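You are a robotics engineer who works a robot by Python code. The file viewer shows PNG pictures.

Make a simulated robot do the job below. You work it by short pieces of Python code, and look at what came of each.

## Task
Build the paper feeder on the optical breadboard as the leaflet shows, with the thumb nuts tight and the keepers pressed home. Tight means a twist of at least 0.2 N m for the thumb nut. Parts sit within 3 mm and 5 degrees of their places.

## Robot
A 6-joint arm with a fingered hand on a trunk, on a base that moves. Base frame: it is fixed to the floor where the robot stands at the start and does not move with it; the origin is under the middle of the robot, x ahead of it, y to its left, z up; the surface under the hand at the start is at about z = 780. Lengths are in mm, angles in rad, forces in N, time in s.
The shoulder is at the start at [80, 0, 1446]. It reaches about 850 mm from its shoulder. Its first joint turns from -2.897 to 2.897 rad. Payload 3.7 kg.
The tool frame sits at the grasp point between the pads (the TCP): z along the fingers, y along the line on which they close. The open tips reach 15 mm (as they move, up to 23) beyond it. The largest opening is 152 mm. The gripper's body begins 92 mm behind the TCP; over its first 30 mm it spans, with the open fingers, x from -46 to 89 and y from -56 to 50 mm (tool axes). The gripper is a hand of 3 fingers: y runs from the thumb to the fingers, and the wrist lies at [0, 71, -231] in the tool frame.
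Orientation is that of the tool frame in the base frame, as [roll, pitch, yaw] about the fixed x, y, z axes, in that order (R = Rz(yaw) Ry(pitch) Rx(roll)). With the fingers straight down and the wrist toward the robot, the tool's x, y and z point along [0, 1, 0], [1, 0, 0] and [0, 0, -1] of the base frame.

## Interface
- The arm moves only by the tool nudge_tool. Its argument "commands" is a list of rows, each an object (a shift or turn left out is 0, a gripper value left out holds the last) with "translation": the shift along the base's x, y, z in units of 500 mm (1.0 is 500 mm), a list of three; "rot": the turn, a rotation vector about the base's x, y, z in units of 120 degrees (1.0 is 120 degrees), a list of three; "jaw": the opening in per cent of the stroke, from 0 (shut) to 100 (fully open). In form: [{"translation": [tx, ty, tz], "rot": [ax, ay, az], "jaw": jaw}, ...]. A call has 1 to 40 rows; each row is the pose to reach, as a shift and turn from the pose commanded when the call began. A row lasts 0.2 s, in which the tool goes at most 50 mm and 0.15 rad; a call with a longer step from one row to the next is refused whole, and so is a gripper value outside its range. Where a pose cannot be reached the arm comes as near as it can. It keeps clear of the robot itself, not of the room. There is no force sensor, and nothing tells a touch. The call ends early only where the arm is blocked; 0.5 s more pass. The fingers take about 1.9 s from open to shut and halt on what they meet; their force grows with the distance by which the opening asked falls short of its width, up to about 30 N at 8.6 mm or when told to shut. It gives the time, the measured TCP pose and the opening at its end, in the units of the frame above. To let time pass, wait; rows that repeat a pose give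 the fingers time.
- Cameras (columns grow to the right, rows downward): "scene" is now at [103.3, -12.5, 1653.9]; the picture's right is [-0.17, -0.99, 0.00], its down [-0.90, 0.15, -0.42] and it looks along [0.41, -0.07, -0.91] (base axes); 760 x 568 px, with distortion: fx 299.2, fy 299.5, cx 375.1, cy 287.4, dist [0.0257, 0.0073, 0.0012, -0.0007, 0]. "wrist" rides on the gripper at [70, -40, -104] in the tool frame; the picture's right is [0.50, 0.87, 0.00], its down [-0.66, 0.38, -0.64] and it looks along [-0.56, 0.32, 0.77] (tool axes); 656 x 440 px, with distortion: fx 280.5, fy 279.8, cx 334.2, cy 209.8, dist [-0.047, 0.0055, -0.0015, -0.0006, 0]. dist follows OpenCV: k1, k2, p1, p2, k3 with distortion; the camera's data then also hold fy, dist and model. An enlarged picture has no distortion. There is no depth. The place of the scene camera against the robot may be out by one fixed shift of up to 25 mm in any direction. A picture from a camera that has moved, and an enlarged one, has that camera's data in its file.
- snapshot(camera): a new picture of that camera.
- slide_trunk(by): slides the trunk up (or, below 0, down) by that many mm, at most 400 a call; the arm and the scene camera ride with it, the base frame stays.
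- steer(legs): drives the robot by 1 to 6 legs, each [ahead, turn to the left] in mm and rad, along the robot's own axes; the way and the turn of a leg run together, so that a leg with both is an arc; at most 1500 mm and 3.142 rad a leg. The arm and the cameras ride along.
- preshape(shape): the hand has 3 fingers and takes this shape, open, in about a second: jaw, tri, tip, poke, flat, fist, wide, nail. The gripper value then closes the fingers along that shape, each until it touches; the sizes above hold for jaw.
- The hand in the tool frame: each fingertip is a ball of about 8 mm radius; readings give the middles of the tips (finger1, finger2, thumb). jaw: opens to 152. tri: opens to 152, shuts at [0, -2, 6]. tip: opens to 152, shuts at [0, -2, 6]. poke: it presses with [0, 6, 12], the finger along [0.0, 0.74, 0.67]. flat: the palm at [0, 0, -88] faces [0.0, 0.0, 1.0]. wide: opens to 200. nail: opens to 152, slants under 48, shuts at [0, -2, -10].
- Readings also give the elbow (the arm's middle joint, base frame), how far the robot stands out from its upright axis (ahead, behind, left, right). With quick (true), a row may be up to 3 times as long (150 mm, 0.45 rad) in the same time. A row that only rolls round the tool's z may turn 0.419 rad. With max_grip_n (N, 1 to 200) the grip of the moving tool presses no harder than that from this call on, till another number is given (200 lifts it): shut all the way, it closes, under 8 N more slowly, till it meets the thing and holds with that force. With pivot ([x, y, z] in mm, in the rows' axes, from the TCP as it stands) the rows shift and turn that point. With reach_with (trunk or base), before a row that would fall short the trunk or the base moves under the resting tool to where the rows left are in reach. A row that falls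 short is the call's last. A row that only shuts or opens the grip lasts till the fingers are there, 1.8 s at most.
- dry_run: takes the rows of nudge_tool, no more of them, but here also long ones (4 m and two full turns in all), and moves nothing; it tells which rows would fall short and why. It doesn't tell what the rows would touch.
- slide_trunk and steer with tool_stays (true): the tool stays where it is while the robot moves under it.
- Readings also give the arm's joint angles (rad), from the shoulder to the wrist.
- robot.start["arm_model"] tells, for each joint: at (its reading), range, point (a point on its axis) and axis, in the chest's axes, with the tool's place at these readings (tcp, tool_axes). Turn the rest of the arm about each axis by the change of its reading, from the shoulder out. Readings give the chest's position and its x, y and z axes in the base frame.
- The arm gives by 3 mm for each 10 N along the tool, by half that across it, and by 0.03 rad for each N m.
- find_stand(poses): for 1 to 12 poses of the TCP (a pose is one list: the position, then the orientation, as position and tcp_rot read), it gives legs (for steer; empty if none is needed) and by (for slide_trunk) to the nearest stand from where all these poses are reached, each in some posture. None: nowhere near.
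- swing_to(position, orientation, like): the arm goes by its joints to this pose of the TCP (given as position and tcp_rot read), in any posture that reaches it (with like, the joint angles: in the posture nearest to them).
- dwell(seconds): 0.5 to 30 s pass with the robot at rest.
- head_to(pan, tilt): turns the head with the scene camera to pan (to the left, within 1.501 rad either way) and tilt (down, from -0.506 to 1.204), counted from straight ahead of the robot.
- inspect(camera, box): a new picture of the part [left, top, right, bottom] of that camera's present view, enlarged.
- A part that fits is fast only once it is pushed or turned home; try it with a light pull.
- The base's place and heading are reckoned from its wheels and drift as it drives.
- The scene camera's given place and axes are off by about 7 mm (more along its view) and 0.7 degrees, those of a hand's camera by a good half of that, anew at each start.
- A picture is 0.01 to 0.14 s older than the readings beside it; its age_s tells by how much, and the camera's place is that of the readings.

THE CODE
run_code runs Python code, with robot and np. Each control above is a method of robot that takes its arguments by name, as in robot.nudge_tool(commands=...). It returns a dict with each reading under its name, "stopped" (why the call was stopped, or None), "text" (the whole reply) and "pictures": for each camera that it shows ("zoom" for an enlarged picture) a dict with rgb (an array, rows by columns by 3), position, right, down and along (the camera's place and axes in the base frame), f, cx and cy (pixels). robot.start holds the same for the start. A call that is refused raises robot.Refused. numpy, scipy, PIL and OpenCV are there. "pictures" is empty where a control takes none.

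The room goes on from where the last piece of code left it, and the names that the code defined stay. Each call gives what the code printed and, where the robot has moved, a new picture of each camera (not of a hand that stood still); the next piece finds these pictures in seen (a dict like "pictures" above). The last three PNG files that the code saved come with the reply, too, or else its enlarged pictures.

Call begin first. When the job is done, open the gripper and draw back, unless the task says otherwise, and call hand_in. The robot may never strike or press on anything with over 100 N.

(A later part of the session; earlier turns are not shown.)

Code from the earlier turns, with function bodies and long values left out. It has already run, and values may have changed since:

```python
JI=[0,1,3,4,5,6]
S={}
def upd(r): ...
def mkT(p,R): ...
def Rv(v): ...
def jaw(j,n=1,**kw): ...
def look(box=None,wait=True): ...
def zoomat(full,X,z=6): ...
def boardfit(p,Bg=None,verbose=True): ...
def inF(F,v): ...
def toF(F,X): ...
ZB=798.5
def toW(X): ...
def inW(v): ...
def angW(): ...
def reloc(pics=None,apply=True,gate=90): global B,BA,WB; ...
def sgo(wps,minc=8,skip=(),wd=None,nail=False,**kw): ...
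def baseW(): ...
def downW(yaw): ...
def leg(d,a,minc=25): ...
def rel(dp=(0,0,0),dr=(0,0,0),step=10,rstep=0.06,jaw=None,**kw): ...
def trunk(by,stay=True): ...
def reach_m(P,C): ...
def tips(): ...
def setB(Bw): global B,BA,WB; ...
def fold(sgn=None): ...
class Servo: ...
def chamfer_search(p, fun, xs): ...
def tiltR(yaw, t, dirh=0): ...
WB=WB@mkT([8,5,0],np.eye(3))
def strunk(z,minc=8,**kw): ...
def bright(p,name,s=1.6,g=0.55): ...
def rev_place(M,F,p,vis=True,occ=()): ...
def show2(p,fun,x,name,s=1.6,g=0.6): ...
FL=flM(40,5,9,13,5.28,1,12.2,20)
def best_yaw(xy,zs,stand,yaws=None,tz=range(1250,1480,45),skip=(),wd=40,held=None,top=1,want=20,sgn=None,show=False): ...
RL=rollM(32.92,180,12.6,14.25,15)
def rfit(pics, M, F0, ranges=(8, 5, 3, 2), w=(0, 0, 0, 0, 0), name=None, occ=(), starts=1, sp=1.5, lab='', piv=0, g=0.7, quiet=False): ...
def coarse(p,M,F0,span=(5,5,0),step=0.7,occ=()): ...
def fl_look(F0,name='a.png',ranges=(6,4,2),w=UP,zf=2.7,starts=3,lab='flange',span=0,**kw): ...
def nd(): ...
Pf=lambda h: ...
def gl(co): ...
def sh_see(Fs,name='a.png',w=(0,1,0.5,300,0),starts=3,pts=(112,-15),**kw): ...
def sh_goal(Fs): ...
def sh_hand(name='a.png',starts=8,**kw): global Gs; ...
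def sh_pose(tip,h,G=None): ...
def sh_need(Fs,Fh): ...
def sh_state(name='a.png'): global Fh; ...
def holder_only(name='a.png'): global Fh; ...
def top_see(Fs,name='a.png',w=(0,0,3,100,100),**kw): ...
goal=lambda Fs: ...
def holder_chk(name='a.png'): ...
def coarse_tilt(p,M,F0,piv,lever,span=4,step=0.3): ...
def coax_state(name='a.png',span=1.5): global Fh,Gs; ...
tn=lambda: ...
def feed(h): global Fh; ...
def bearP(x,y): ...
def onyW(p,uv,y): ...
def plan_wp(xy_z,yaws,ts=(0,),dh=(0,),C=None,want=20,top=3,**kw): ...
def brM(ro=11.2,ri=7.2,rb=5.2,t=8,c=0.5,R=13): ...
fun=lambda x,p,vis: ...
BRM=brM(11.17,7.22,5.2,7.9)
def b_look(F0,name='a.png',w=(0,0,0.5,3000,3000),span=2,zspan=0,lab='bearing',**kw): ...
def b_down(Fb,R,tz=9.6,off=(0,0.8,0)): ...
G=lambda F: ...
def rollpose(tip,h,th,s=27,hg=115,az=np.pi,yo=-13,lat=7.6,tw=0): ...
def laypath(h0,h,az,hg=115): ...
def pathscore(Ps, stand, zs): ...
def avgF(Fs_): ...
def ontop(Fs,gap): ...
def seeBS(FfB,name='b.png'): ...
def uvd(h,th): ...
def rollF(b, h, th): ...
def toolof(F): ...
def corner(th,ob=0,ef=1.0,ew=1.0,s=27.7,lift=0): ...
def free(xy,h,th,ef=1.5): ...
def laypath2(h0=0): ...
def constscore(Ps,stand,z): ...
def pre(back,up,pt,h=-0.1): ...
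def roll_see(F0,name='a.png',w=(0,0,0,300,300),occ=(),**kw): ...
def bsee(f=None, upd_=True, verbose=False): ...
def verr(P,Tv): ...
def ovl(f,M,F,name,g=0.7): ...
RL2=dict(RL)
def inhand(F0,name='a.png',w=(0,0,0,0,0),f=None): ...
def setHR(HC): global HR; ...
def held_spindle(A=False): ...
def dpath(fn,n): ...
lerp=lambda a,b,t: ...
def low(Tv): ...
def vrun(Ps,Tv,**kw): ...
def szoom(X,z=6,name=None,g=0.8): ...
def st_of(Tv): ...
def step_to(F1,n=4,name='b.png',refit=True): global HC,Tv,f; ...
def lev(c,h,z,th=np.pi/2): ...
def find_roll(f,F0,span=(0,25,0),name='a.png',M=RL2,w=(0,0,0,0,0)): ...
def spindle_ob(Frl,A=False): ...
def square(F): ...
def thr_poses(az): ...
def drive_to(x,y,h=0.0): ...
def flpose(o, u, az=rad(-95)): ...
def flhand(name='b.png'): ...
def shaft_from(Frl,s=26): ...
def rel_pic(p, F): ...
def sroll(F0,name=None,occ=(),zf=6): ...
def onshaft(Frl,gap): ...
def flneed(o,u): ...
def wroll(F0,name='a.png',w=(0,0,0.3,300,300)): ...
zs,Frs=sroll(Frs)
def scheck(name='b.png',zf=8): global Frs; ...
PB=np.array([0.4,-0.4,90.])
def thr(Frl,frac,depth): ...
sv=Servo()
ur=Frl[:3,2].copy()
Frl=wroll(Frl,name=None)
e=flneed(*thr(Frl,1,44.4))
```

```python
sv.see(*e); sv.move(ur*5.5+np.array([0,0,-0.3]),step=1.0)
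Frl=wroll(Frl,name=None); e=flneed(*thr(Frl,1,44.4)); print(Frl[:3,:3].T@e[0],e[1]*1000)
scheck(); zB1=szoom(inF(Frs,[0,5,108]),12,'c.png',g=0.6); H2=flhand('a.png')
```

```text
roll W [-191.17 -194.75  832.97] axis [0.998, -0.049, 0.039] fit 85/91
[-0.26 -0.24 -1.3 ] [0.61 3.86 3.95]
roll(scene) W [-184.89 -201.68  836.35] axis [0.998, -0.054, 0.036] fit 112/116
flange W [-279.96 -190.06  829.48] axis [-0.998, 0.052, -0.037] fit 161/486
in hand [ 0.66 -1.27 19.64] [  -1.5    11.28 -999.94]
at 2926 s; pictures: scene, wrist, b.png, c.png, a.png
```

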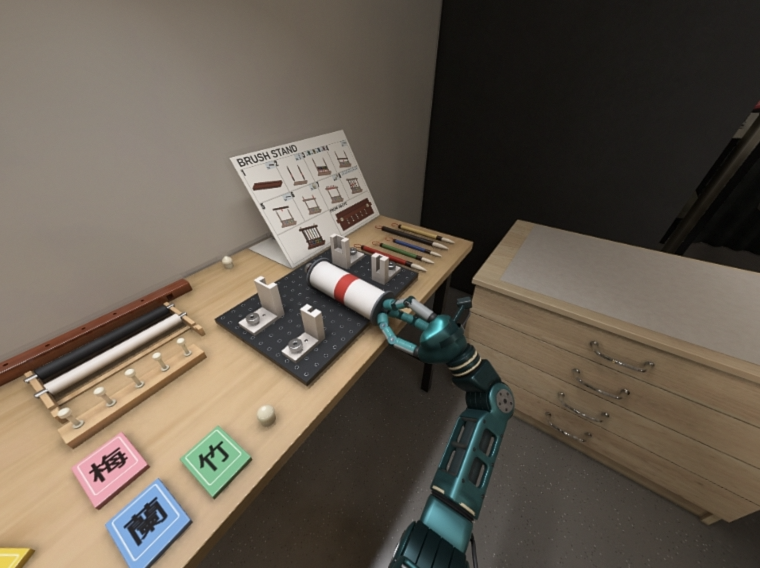

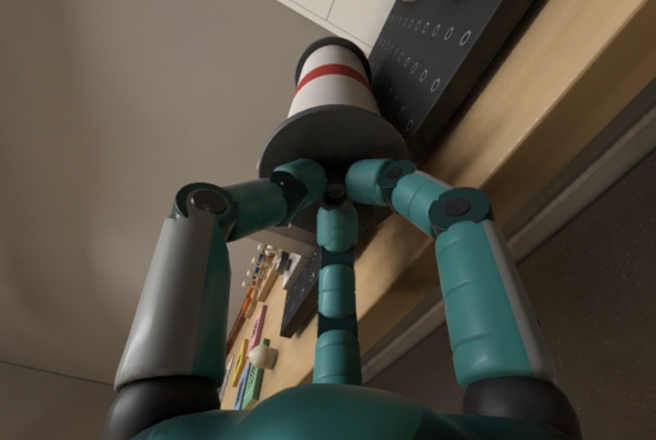

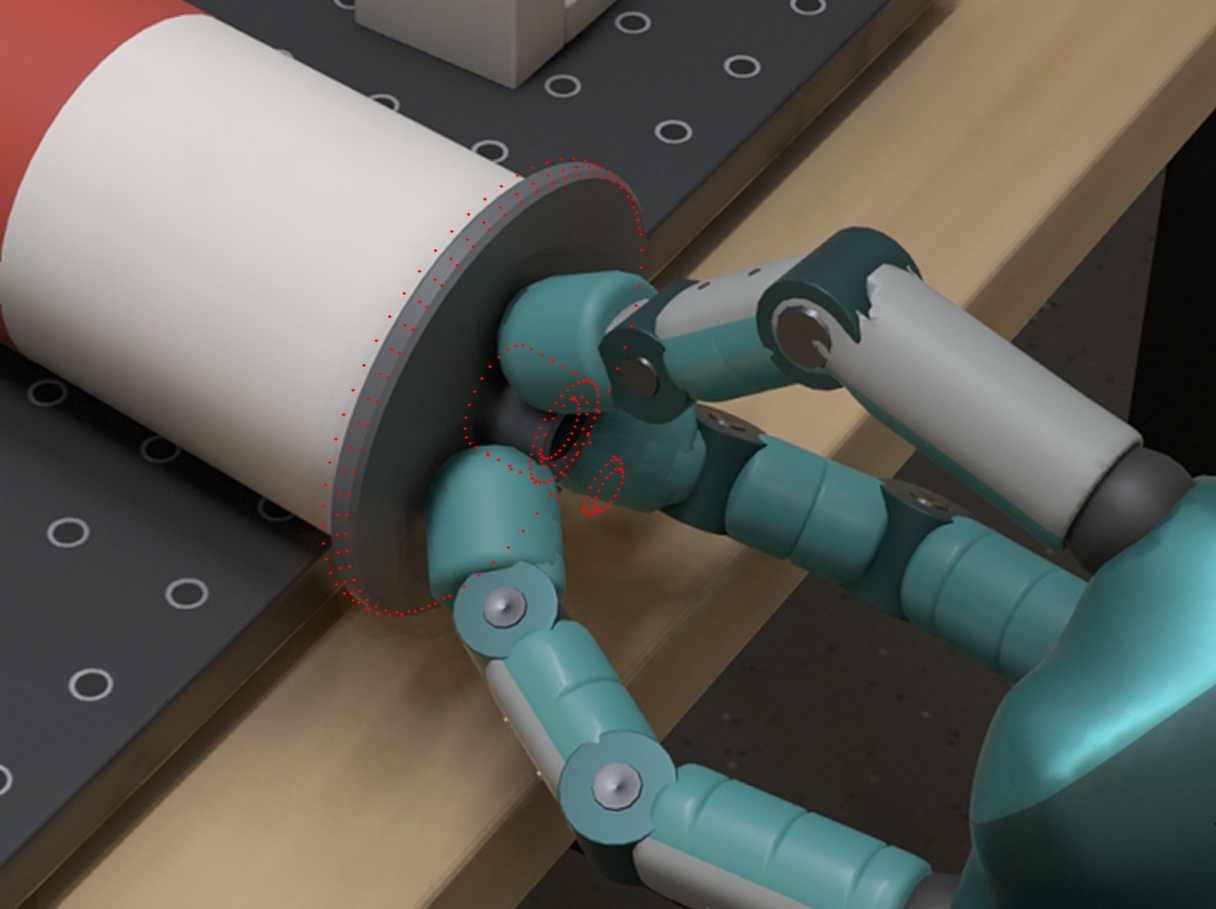

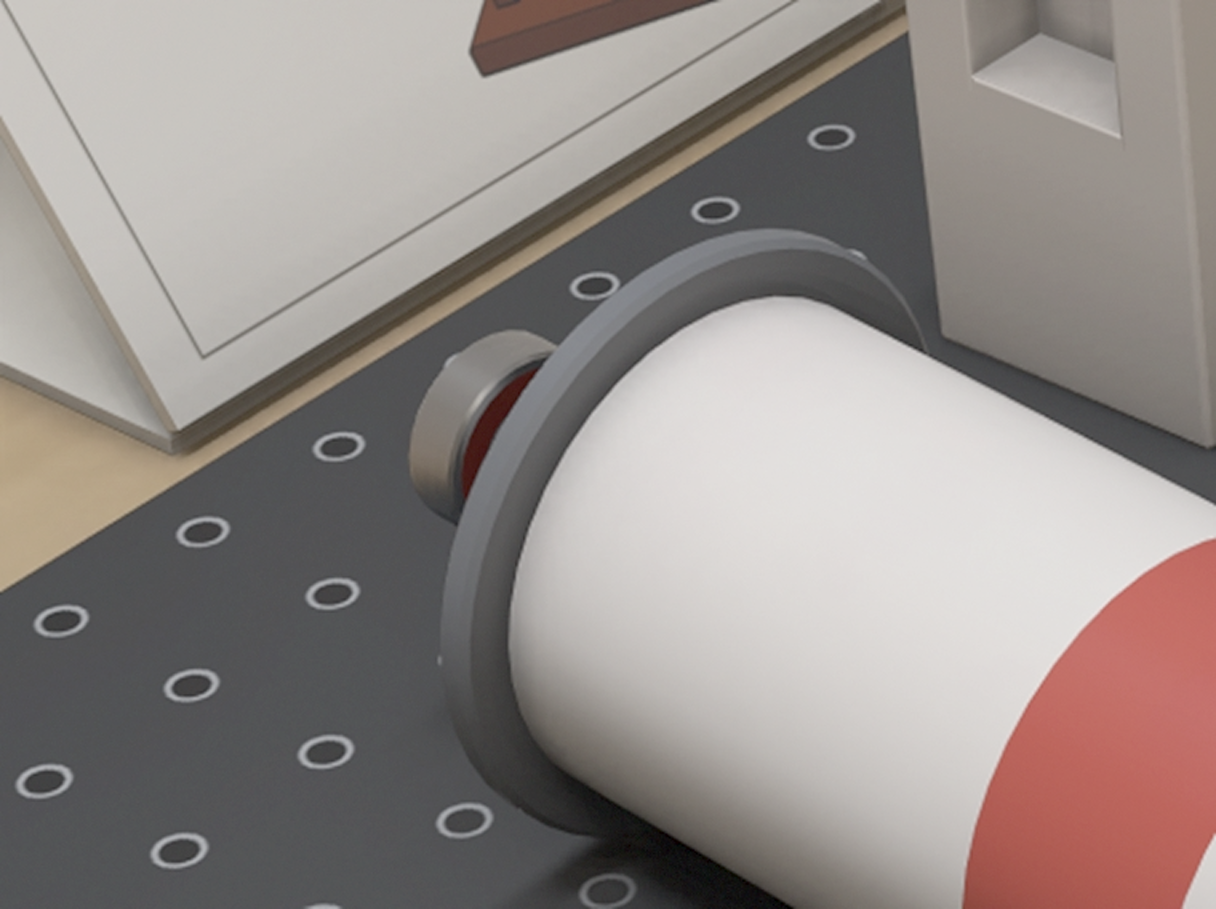

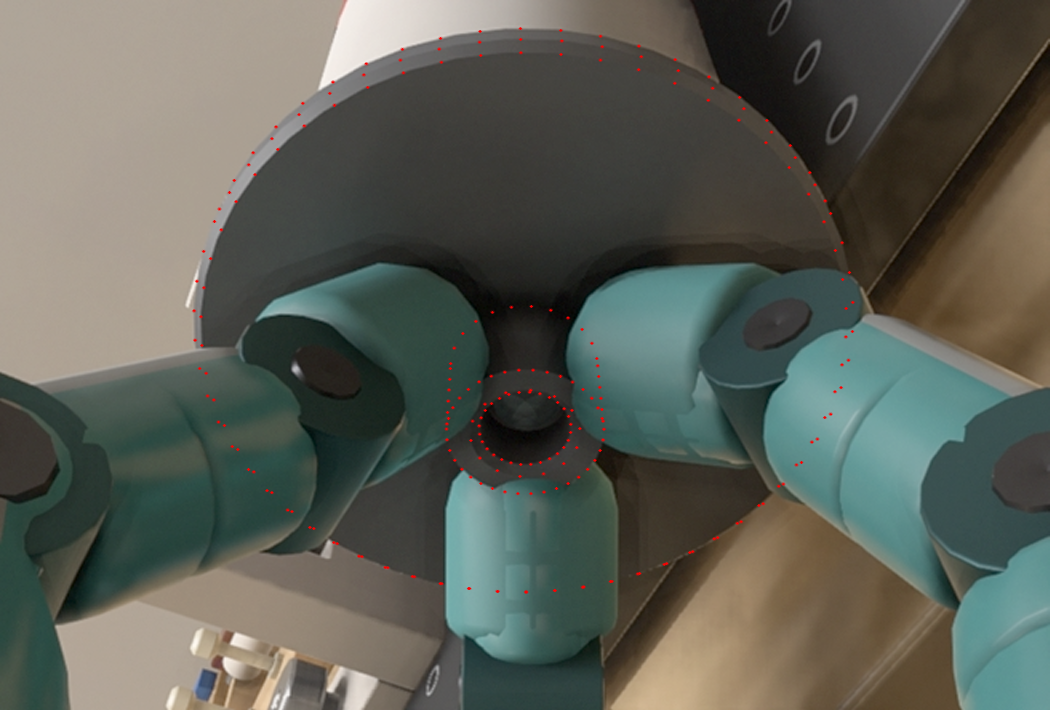

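```python
HA=H2
Tv,f=bsee(verbose=True); XA=np.linalg.inv(WB)@Tv@HA; print('A in W by board',XA[:3,3],-XA[:3,2], 'by kin',toW((S['Tt']@HA)[:3,3]))
oA=toW((S['Tt']@HA)[:3,3]); uh=uvd(-0.052,np.pi/2)[0]
def flW(o,u): return flneed(inW(o),WB[:3,:3]@(np.array(u)/np.linalg.norm(u)))
o1=oA+uh*1.5; o1[2]=ZB+41.5
rel(*flW(o1,uh+[0,0,-0.008]),step=1.5,rstep=0.008)
Frl=square(mkT(inF(S['Tt']@HA,[0,0,-90]),np.array([-(S['Tt']@HA)[:3,2]]*3).T)); Frl=wroll(Frl,name=None,w=(0,0,0.3,100,100))
zB1=szoom(inF(Frs,[0,5,0]),4,'c.png',g=0.7); H2=flhand('a.png')
```

```text
board: n 10 rms 0.06 shift [ 1.09 -0.25 -0.68] rot [-2.94 -0.3  -1.2 ]
A in W by board [-281.05 -190.26  830.27] [ 1.   -0.05  0.04] by kin [-279.96 -190.07  829.48]
roll W [-188.68 -194.94  837.61] axis [0.999, -0.048, -0.012] fit 81/90
flange W [-277.63 -190.78  839.42] axis [-0.998, 0.052, 0.019] fit 162/486
in hand [ 0.65 -0.98 19.77] [  -3.05   -6.16 -999.98]
at 2930 s; pictures: scene, wrist, c.png, a.png
```

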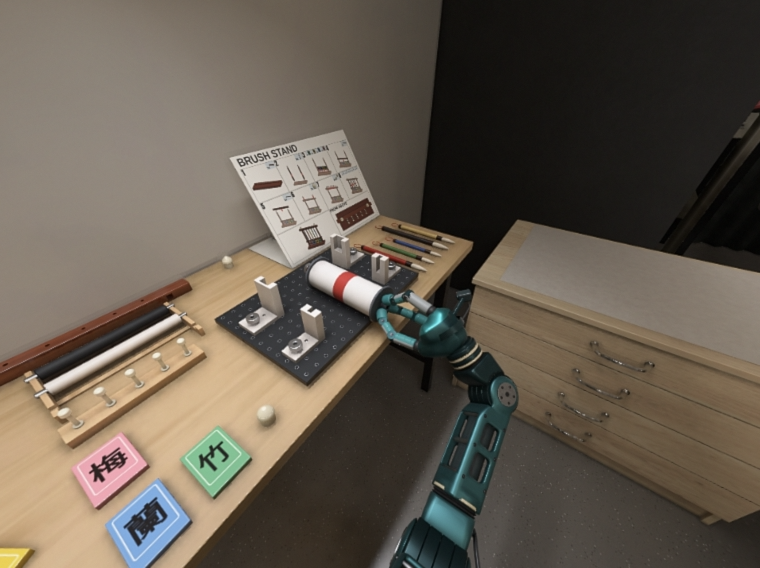

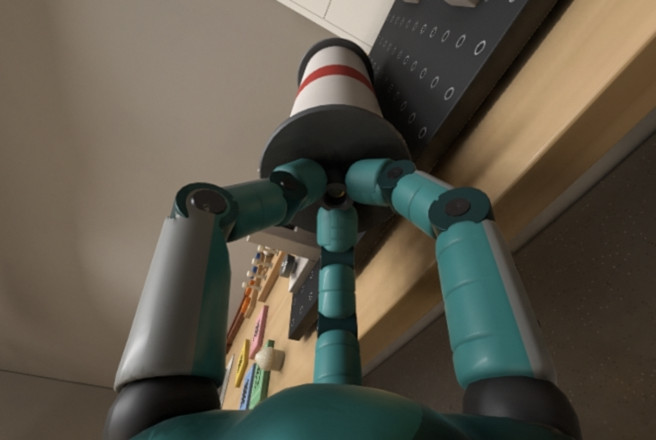

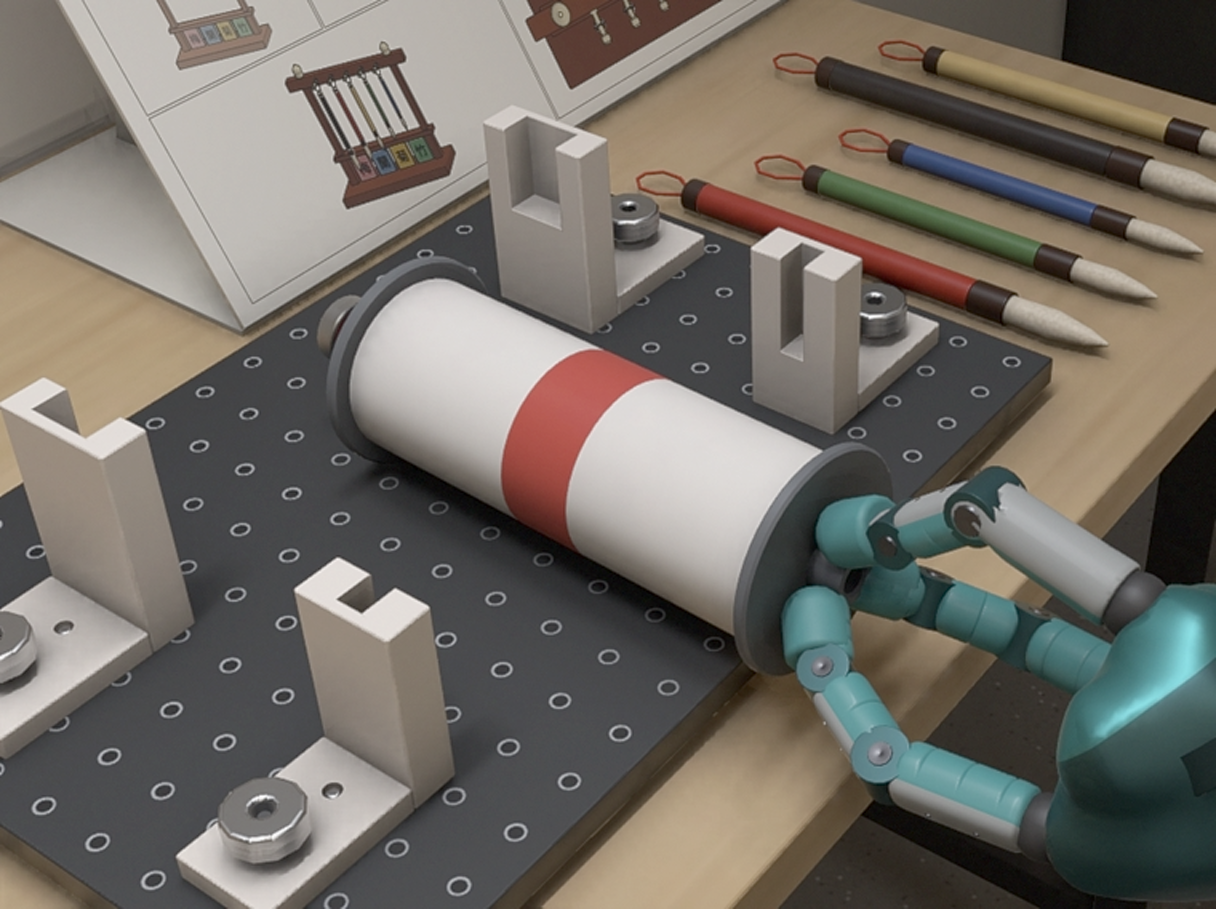

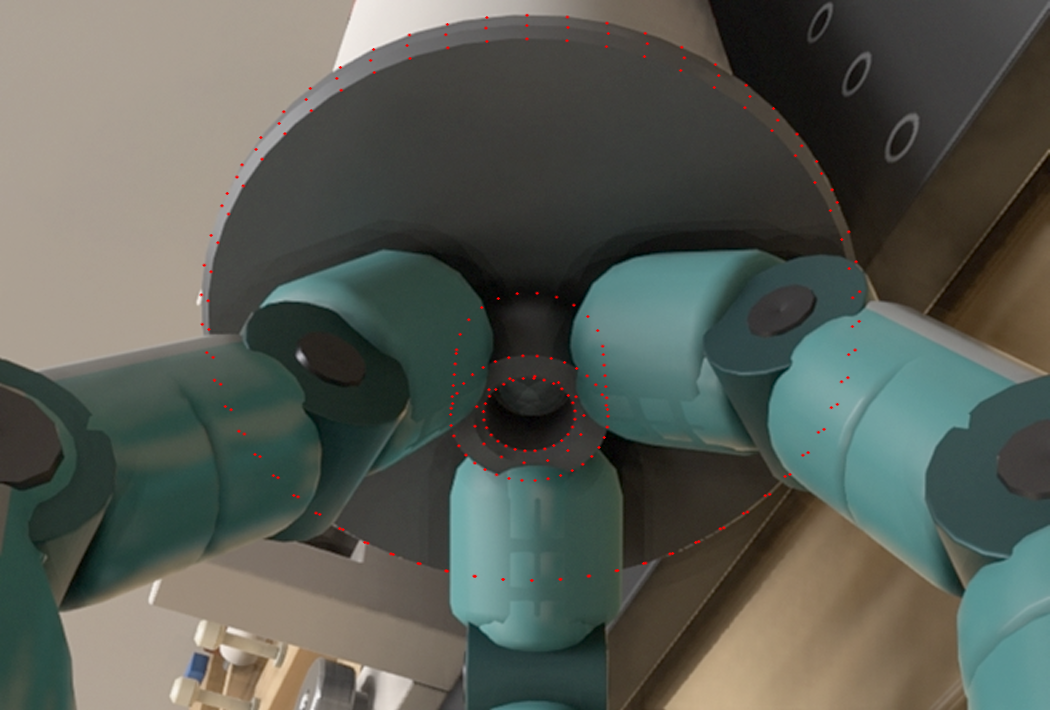

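```python
HA=H2
def roll_from_A():
    X=S['Tt']@HA; return square(mkT(inF(X,[0,0,-90]),np.array([-X[:3,2]]*3).T))
uB=WB[:3,:3]@uh
rel([0,0,1.2]); rel(uB*27,step=1.5)
look(); Frl=wroll(roll_from_A(),name=None,w=(0,0,0.3,50,50))
Tv,f=bsee(verbose=True); XA=np.linalg.inv(WB)@Tv@HA; print('A in W by board',XA[:3,3],-XA[:3,2], 'by kin',toW((S['Tt']@HA)[:3,3]))
szoom(inF(Frs,[0,5,20]),4,'c.png',g=0.7);
```

```text
roll W [-163.26 -196.18  838.7 ] axis [0.999, -0.047, -0.025] fit 84/89
board: n 23 rms 0.08 shift [ 0.1   0.06 -0.75] rot [ 0.23 -0.88 -0.22]
A in W by board [-252.05 -191.73  842.  ] [ 1.   -0.05 -0.03] by kin [-252.   -191.64  841.13]
at 2936 s; pictures: scene, wrist, c.png
```

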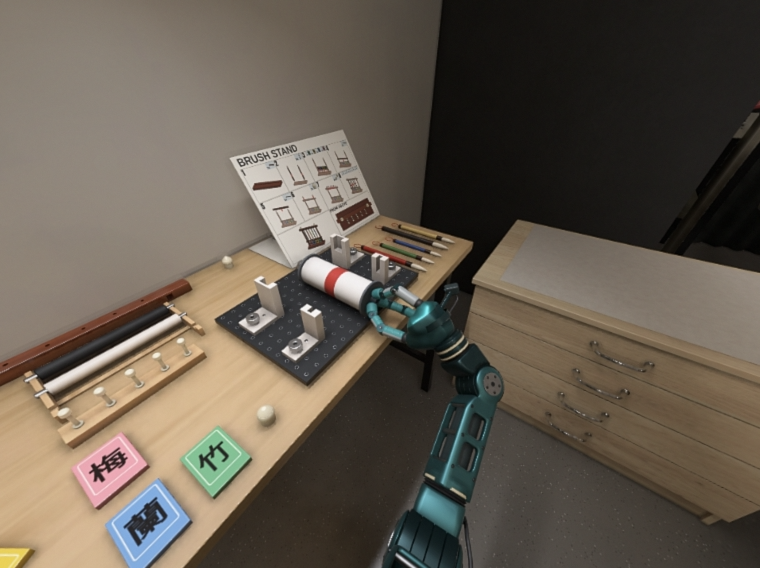

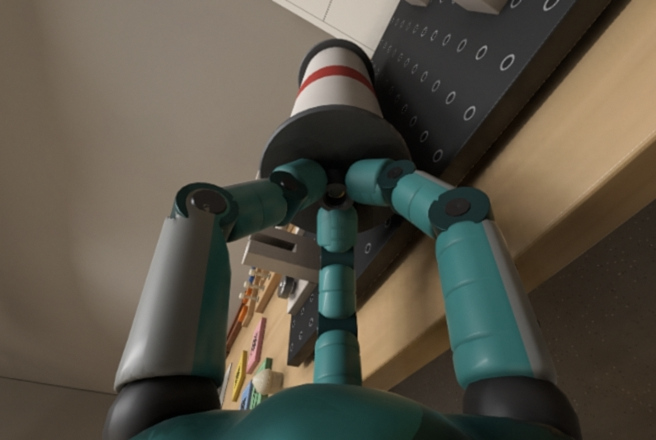

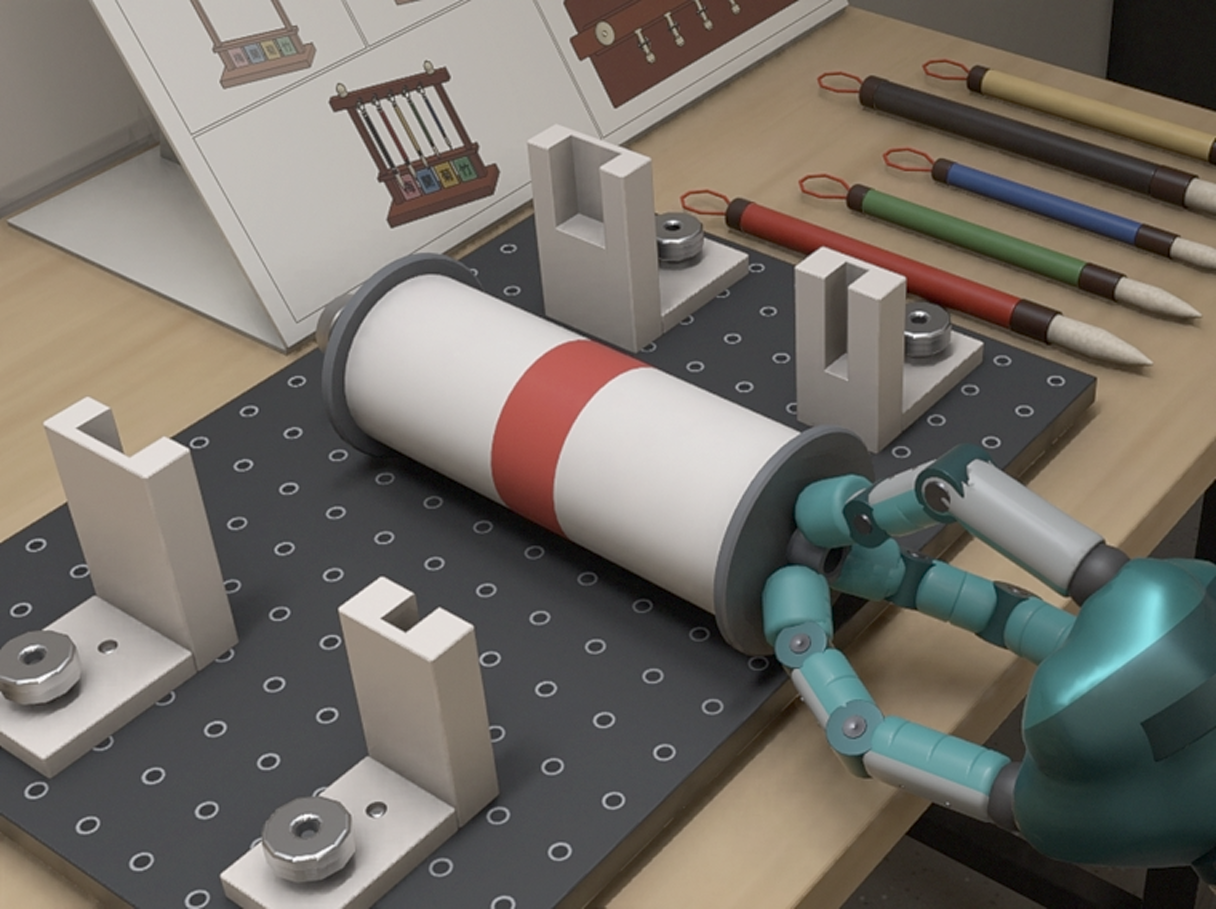

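```python
oA=toW((S['Tt']@HA)[:3,3]); o1=oA+uh*8; o1[2]=ZB+40.9
rel(*flW(o1,uh+[0,0,-0.01]),step=1.5,rstep=0.006)
Tv,f=bsee(); XA=np.linalg.inv(WB)@Tv@HA; print(XA[:3,3],-XA[:3,2])
rel([0,0,ZB+39.6-XA[2,3]],step=0.8)
Tv,f=bsee(); XA=np.linalg.inv(WB)@Tv@HA; print(XA[:3,3],-XA[:3,2])
Frl=roll_from_A()
jaw(17); tips(); jaw(26); tips()
rel(-uB*40,step=5); S['held']=None
f=look(); bright(f,'a.png'); szoom(inF(Frs,[0,5,20]),4,'c.png',g=0.7);
```

```text
[-242.46 -192.66  839.01] [ 1.   -0.05 -0.02]
[-242.45 -191.6   838.41] [ 1.   -0.05 -0.01]
24.1 [[17.4, 10.1, 6.4], [-16.4, 9.5, 5.3], [0.1, -18.4, 5.3]]
40.4 [[24.1, 14.3, 6.0], [-23.2, 14.2, 6.2], [0.0, -27.9, 6.3]]
at 2946 s; pictures: scene, wrist, a.png, c.png
```

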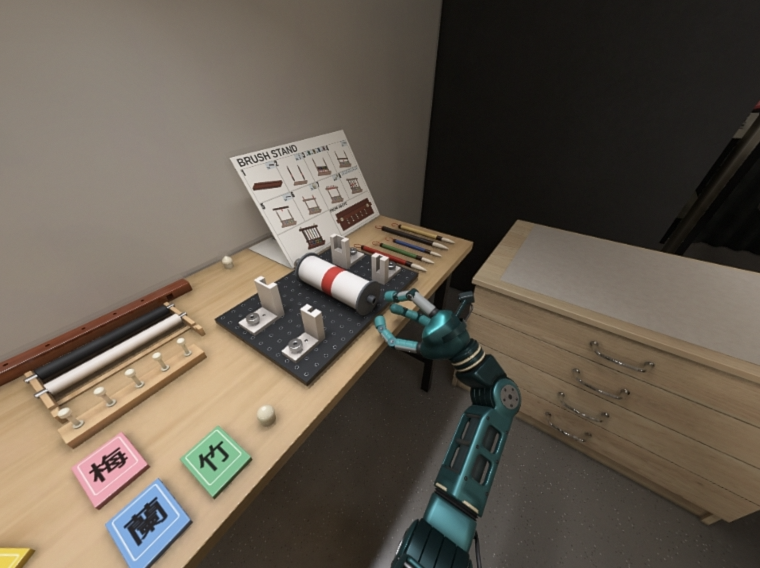

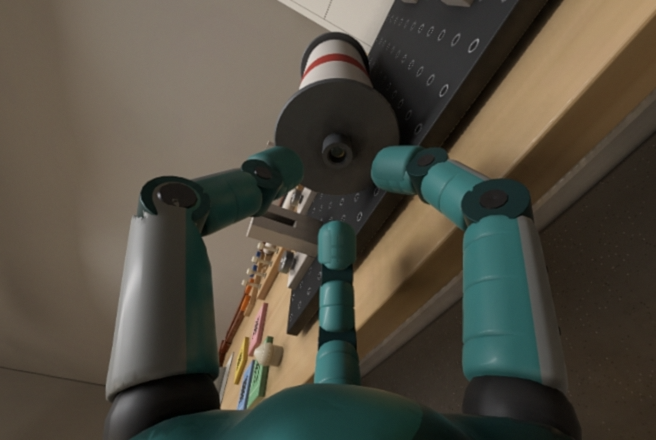

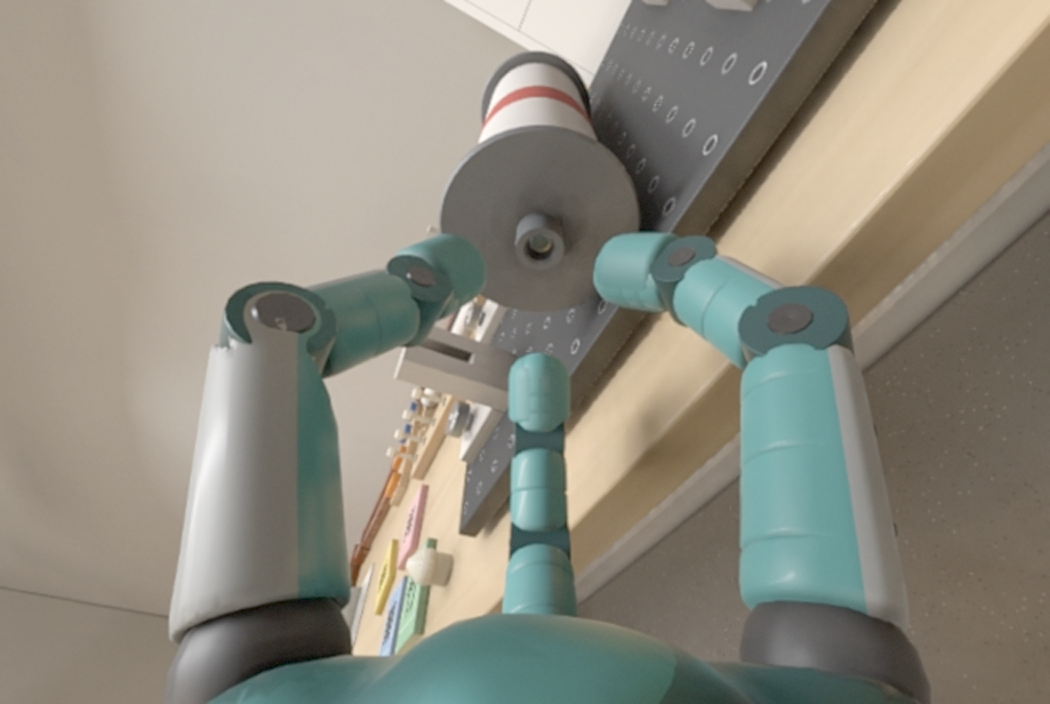

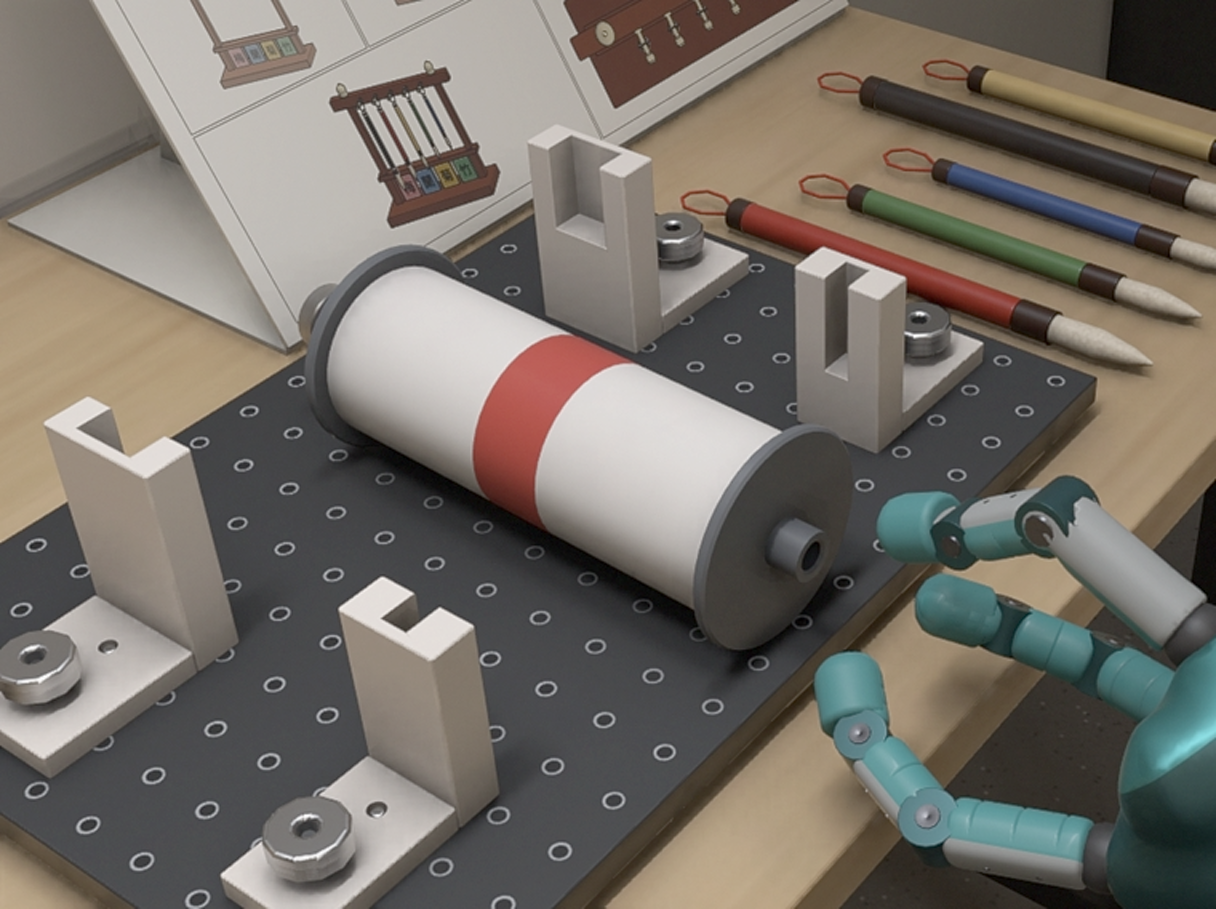

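```python
FA=fl_look(Frl@mkT([0,0,-90],Rv(np.array([np.pi,0,0]))),'a.png',w=(0,0,0,0,0),span=3)
Frl=wroll(square(mkT(inF(FA,[0,0,-90]),np.array([-FA[:3,2]]*3).T)),name=None) if False else square(mkT(inF(FA,[0,0,-90]),np.array([-FA[:3,2]]*3).T))
FrlW=np.linalg.inv(WB)@Frl; spindle_ob(Frl,True); print(FrlW[:3,3],FrlW[:3,2])
rel(-uB*70,step=15)
trunk(400,False); r=upd(robot.head_to(pan=0,tilt=0.998))
fold()
for st_ in [(-560,-55,0),(-560,-150,0),(-600,0,0),(-520,-100,0),(-480,-100,0)]:
    print(st_,[best_yaw((-90,-200),[960,900,ZB+46],st_,yaws=[np.pi-0.05],wd=120,skip=('roll','flB','shaft'),top=1,sgn=sg,tz=range(1200,1480,30)) for sg in (-1,1)])
```

```text
flange W [-241.51 -192.98  837.05] axis [-0.999, 0.043, 0.003] fit 266/488
[-151.6  -196.84  836.81] [ 1.   -0.04 -0.  ]
clear: 
(-560, -55, 0) [[(0.23, 32.0, 3.09, 1470.0)], []]
(-560, -150, 0) [[], []]
(-600, 0, 0) [[(0.33, 32.0, 3.09, 1470.0)], []]
(-520, -100, 0) [[(0.14, 32.0, 3.09, 1470.0)], []]
(-480, -100, 0) [[(0.06, 32.0, 3.09, 1350.0)], []]
at 2964 s; pictures: scene, wrist, a.png
```

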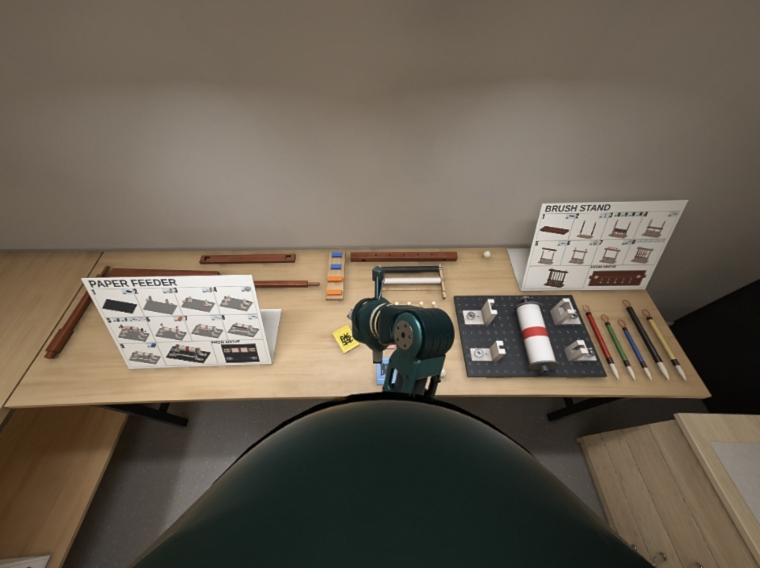

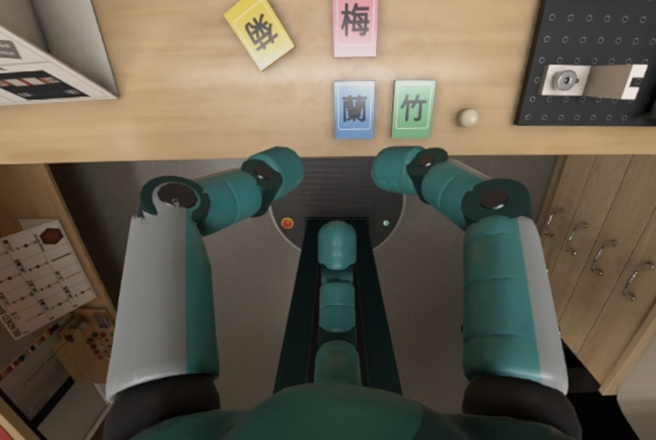

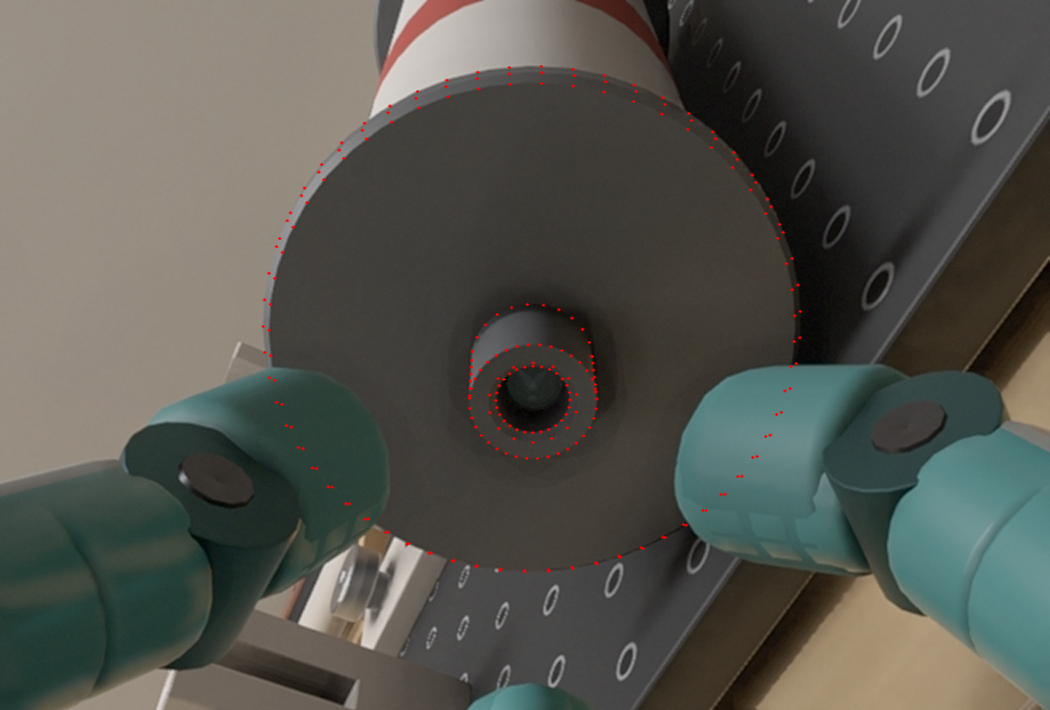

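```python
for st_ in [tuple(baseW()),(-560,280,0),(-600,150,0)]:
    print(st_,best_yaw((-88,-200),[960,900,ZB+46],st_,yaws=[np.pi-0.043],wd=120,skip=('roll','flB','shaft'),top=2,sgn=-1,tz=range(1100,1480,20)))
```

```text
(np.float64(-632.2045075635891), np.float64(283.50560266521825), np.float64(-0.01282085114458198)) []
(-560, 280, 0) [(0.38, 32.0, 3.1, 1200.0), (0.38, 32.0, 3.1, 1180.0)]
(-600, 150, 0) [(0.52, 32.0, 3.1, 1360.0), (0.5, 32.0, 3.1, 1340.0)]
at 2964 s; pictures: none, as the robot has not moved
```

```python
leg(92,0); reloc(); print(baseW())
print(best_yaw((-88,-200),[960,900,ZB+46],tuple(baseW()),yaws=[np.pi-0.043],wd=120,skip=('roll','flB','shaft'),top=3,sgn=-1,tz=range(1100,1480,20)))
R=downW(np.pi-0.043); jaw(79)
for z in (1476,1400,1330,1260,1220):
    C=S['C'].copy(); C[2,3]=z; print(z,[round(float(reach_m((inW(p),R_),C)[0]),2) for p,R_ in [([-150,0,1060],tiltR(-2.7,0.15)),([-120,-120,1020],downW(-3.0)),([-80,-200,960],R)]])
```

```text
reloc: 607 of 2352, turn 0.0012, shift [-2.26  2.86] at [-42. 118.] spread [150. 557.]
[-537.24  279.1    -0.02]
[(0.4, 32.0, 3.1, 1240.0), (0.37, 32.0, 3.1, 1220.0), (0.36, 32.0, 3.1, 1260.0)]
1476 [0.19, 0.51, -9.0]
1400 [0.03, 0.31, 0.11]
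1330 [-0.1, 0.16, 0.46]
1260 [-0.2, 0.03, 0.47]
1220 [-0.24, -0.03, 0.39]
at 2968 s; pictures: scene, wrist
```

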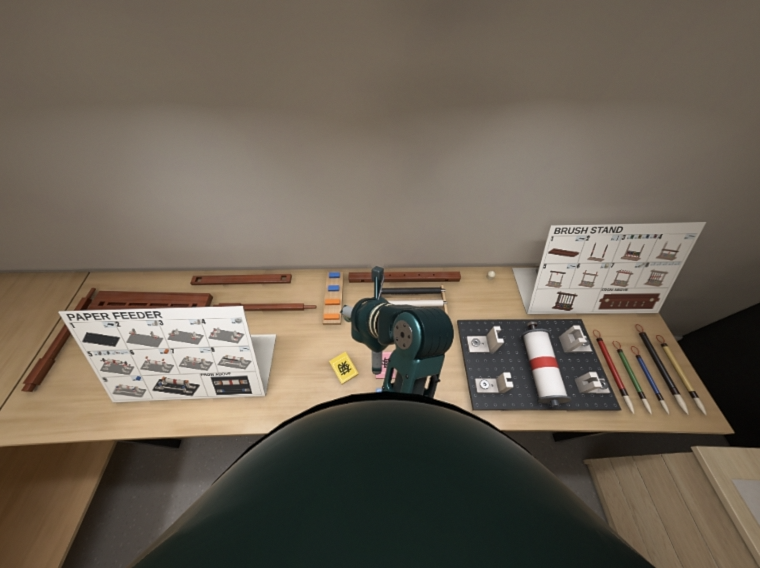

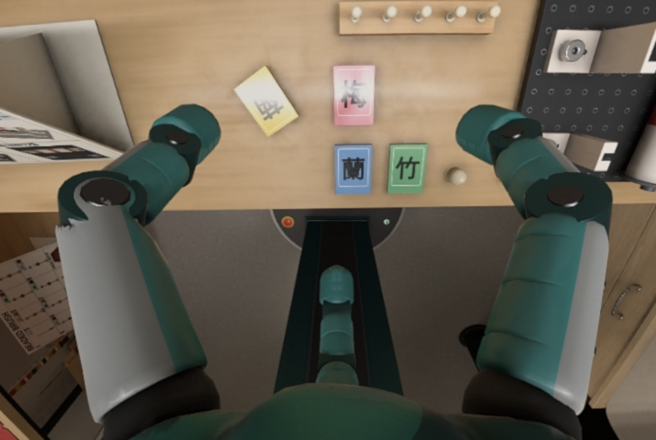

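```python
sgo([(inW([-150,0,1060]),tiltR(-2.7,0.15)),(inW([-120,-120,1020]),downW(-3.0))],step=30)
strunk(1350)
sgo([(inW([-75,-200,940]),R)],step=25)
strunk(1250)
f=look(); Bw=boardfit(f); setB(Bw); Frl=WB@FrlW
bright(zoomat(f,inF(Frl,[0,0,110]),4),'a.png'); print(S['q'][JI])
```

```text
clear: 
clear: 
board: n 66 rms 0.09 shift [ 0.21 -2.31 -0.42] rot [-0.65  0.05  0.81]
[ 0.98  1.05  0.89  0.55 -1.5   2.29]
at 2978 s; pictures: scene, wrist, a.png
```

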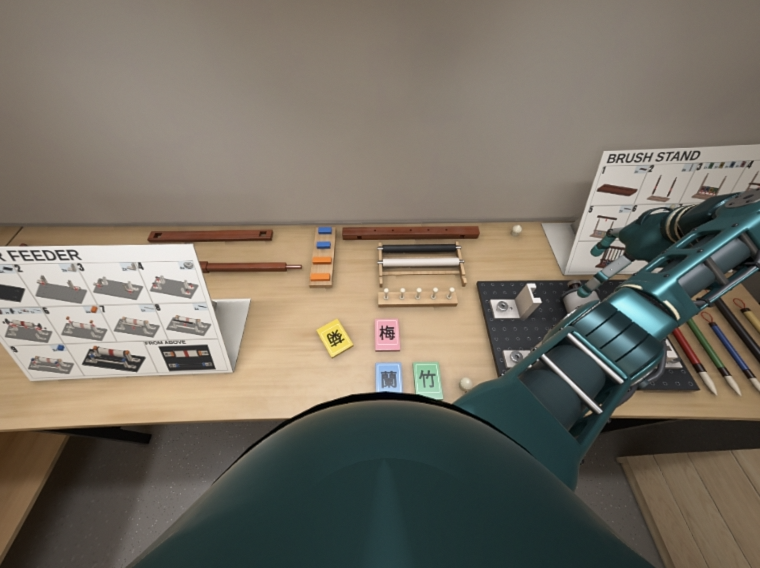

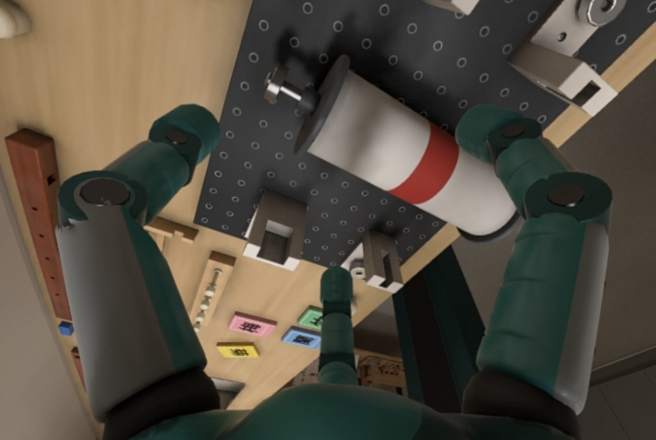

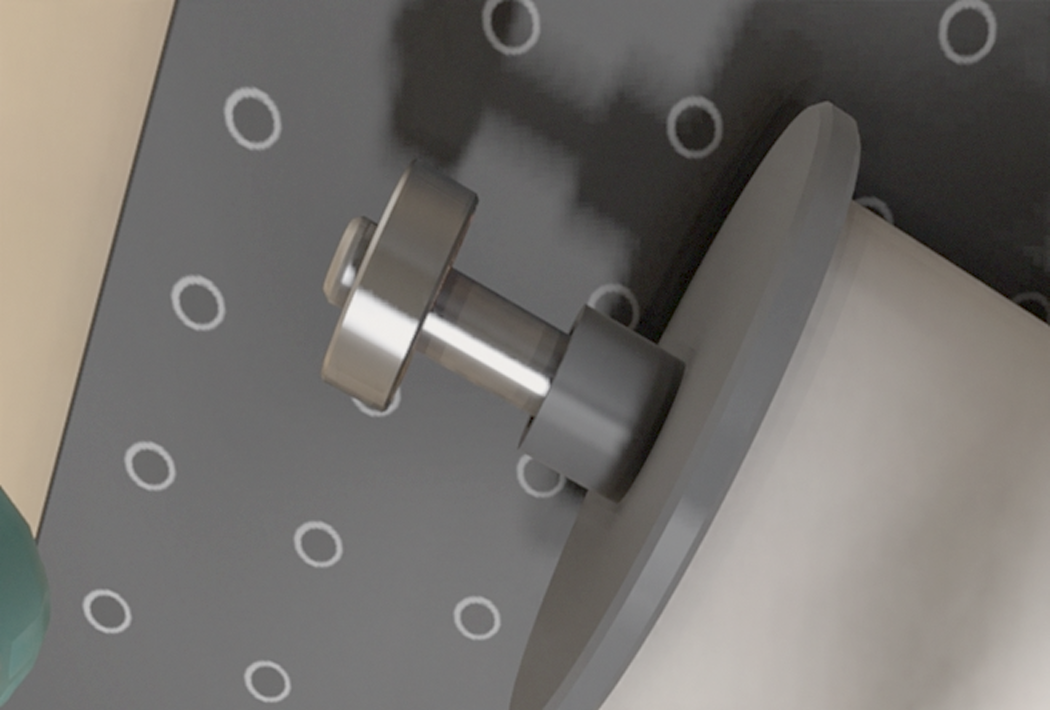

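```python
def axial(z,M,Ff,d0,span,occ):
    P,Tn,v=rev_place(M,Ff@mkT([0,0,d0],np.eye(3)),z,True,occ); P=P[v];Tn=Tn[v]; one=np.ones(len(P),bool)
    xs=[(d,) for d in np.arange(-span,span+.01,0.1)]; sc=chamfer_search(z,lambda x,p: (P+Ff[:3,2]*x[0],Tn,one),xs); return d0+xs[sc.argmax()][0]
ENDM=dict(cir=[(5,-1.2,24),(3.8,0,24)],sil=[],sol=[(0,5,-40,-1.2),(0,3.8,-40,0)])
def endfit(Ff,db,ds,name='a.png',span=3,fspan=3,w=(0,0,0,100,100),zf=3,bear=True):
    f=look(); z1=zoomat(f,inF(Ff,[0,0,5]),zf); occ=[(RL,Ff@mkT([0,0,-90],np.eye(3)))]
    Ff=square(rfit([z1],FL,coarse(z1,FL,Ff,(fspan,fspan,fspan),0.7,occ=occ),ranges=(6,3,2),w=w,lab='flange',starts=3,sp=0.5,occ=occ))
    z=zoomat(f,inF(Ff,[0,0,(18+ds)/2]),6); T=lambda d: Ff@mkT([0,0,d],np.eye(3)); oc=[(FL,Ff)]
    if bear:
        db=axial(z,BRM,Ff,db,span,oc); db=axial(z,BRM,Ff,db,0.5,oc); oc=oc+[(BRM,T(db))]
    ds=axial(z,ENDM,Ff,ds,span,oc)
    def fun(x,p,vis):
        parts=[rev_place(FL,Ff,p,True,occ+oc[1:]),rev_place(ENDM,T(ds),p,True,oc)]+([rev_place(BRM,T(db),p,True,oc[:1])] if bear else [])
        return tuple(np.concatenate([a[i] for a in parts]) for i in range(3))
    if name: show2(z,fun,np.zeros(5),name,g=0.8)
    print('bearing off hub %.1f  shaft past hub %.1f  proud %.1f'%(db-22,ds-18,ds-db-4)); return Ff,db,ds
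FB=Frl@mkT([0,0,90],np.eye(3))
FB,db,ds=endfit(FB,36,43,span=4)
z1=zoomat(f,inF(Frl,[0,0,20]),1.6)
Fr_=rfit([z1],RL2,Frl,ranges=(6,3,2),w=(0,0,0,0,0),lab='roll',starts=3,sp=0.7,name='b.png'); print('B gap',toF(Fr_,FB[:3,3]))
```

```text
flange W [ -62.56 -200.99  837.36] axis [0.999, -0.042, -0.002] fit 135/188
bearing off hub 14.8  shaft past hub 24.1  proud 1.3
roll W [-151.82 -197.52  838.12] axis [0.999, -0.044, 0.002] fit 107/145
B gap [ 0.45 -0.91 89.32]
at 2978 s; pictures: scene, wrist, a.png, b.png
```

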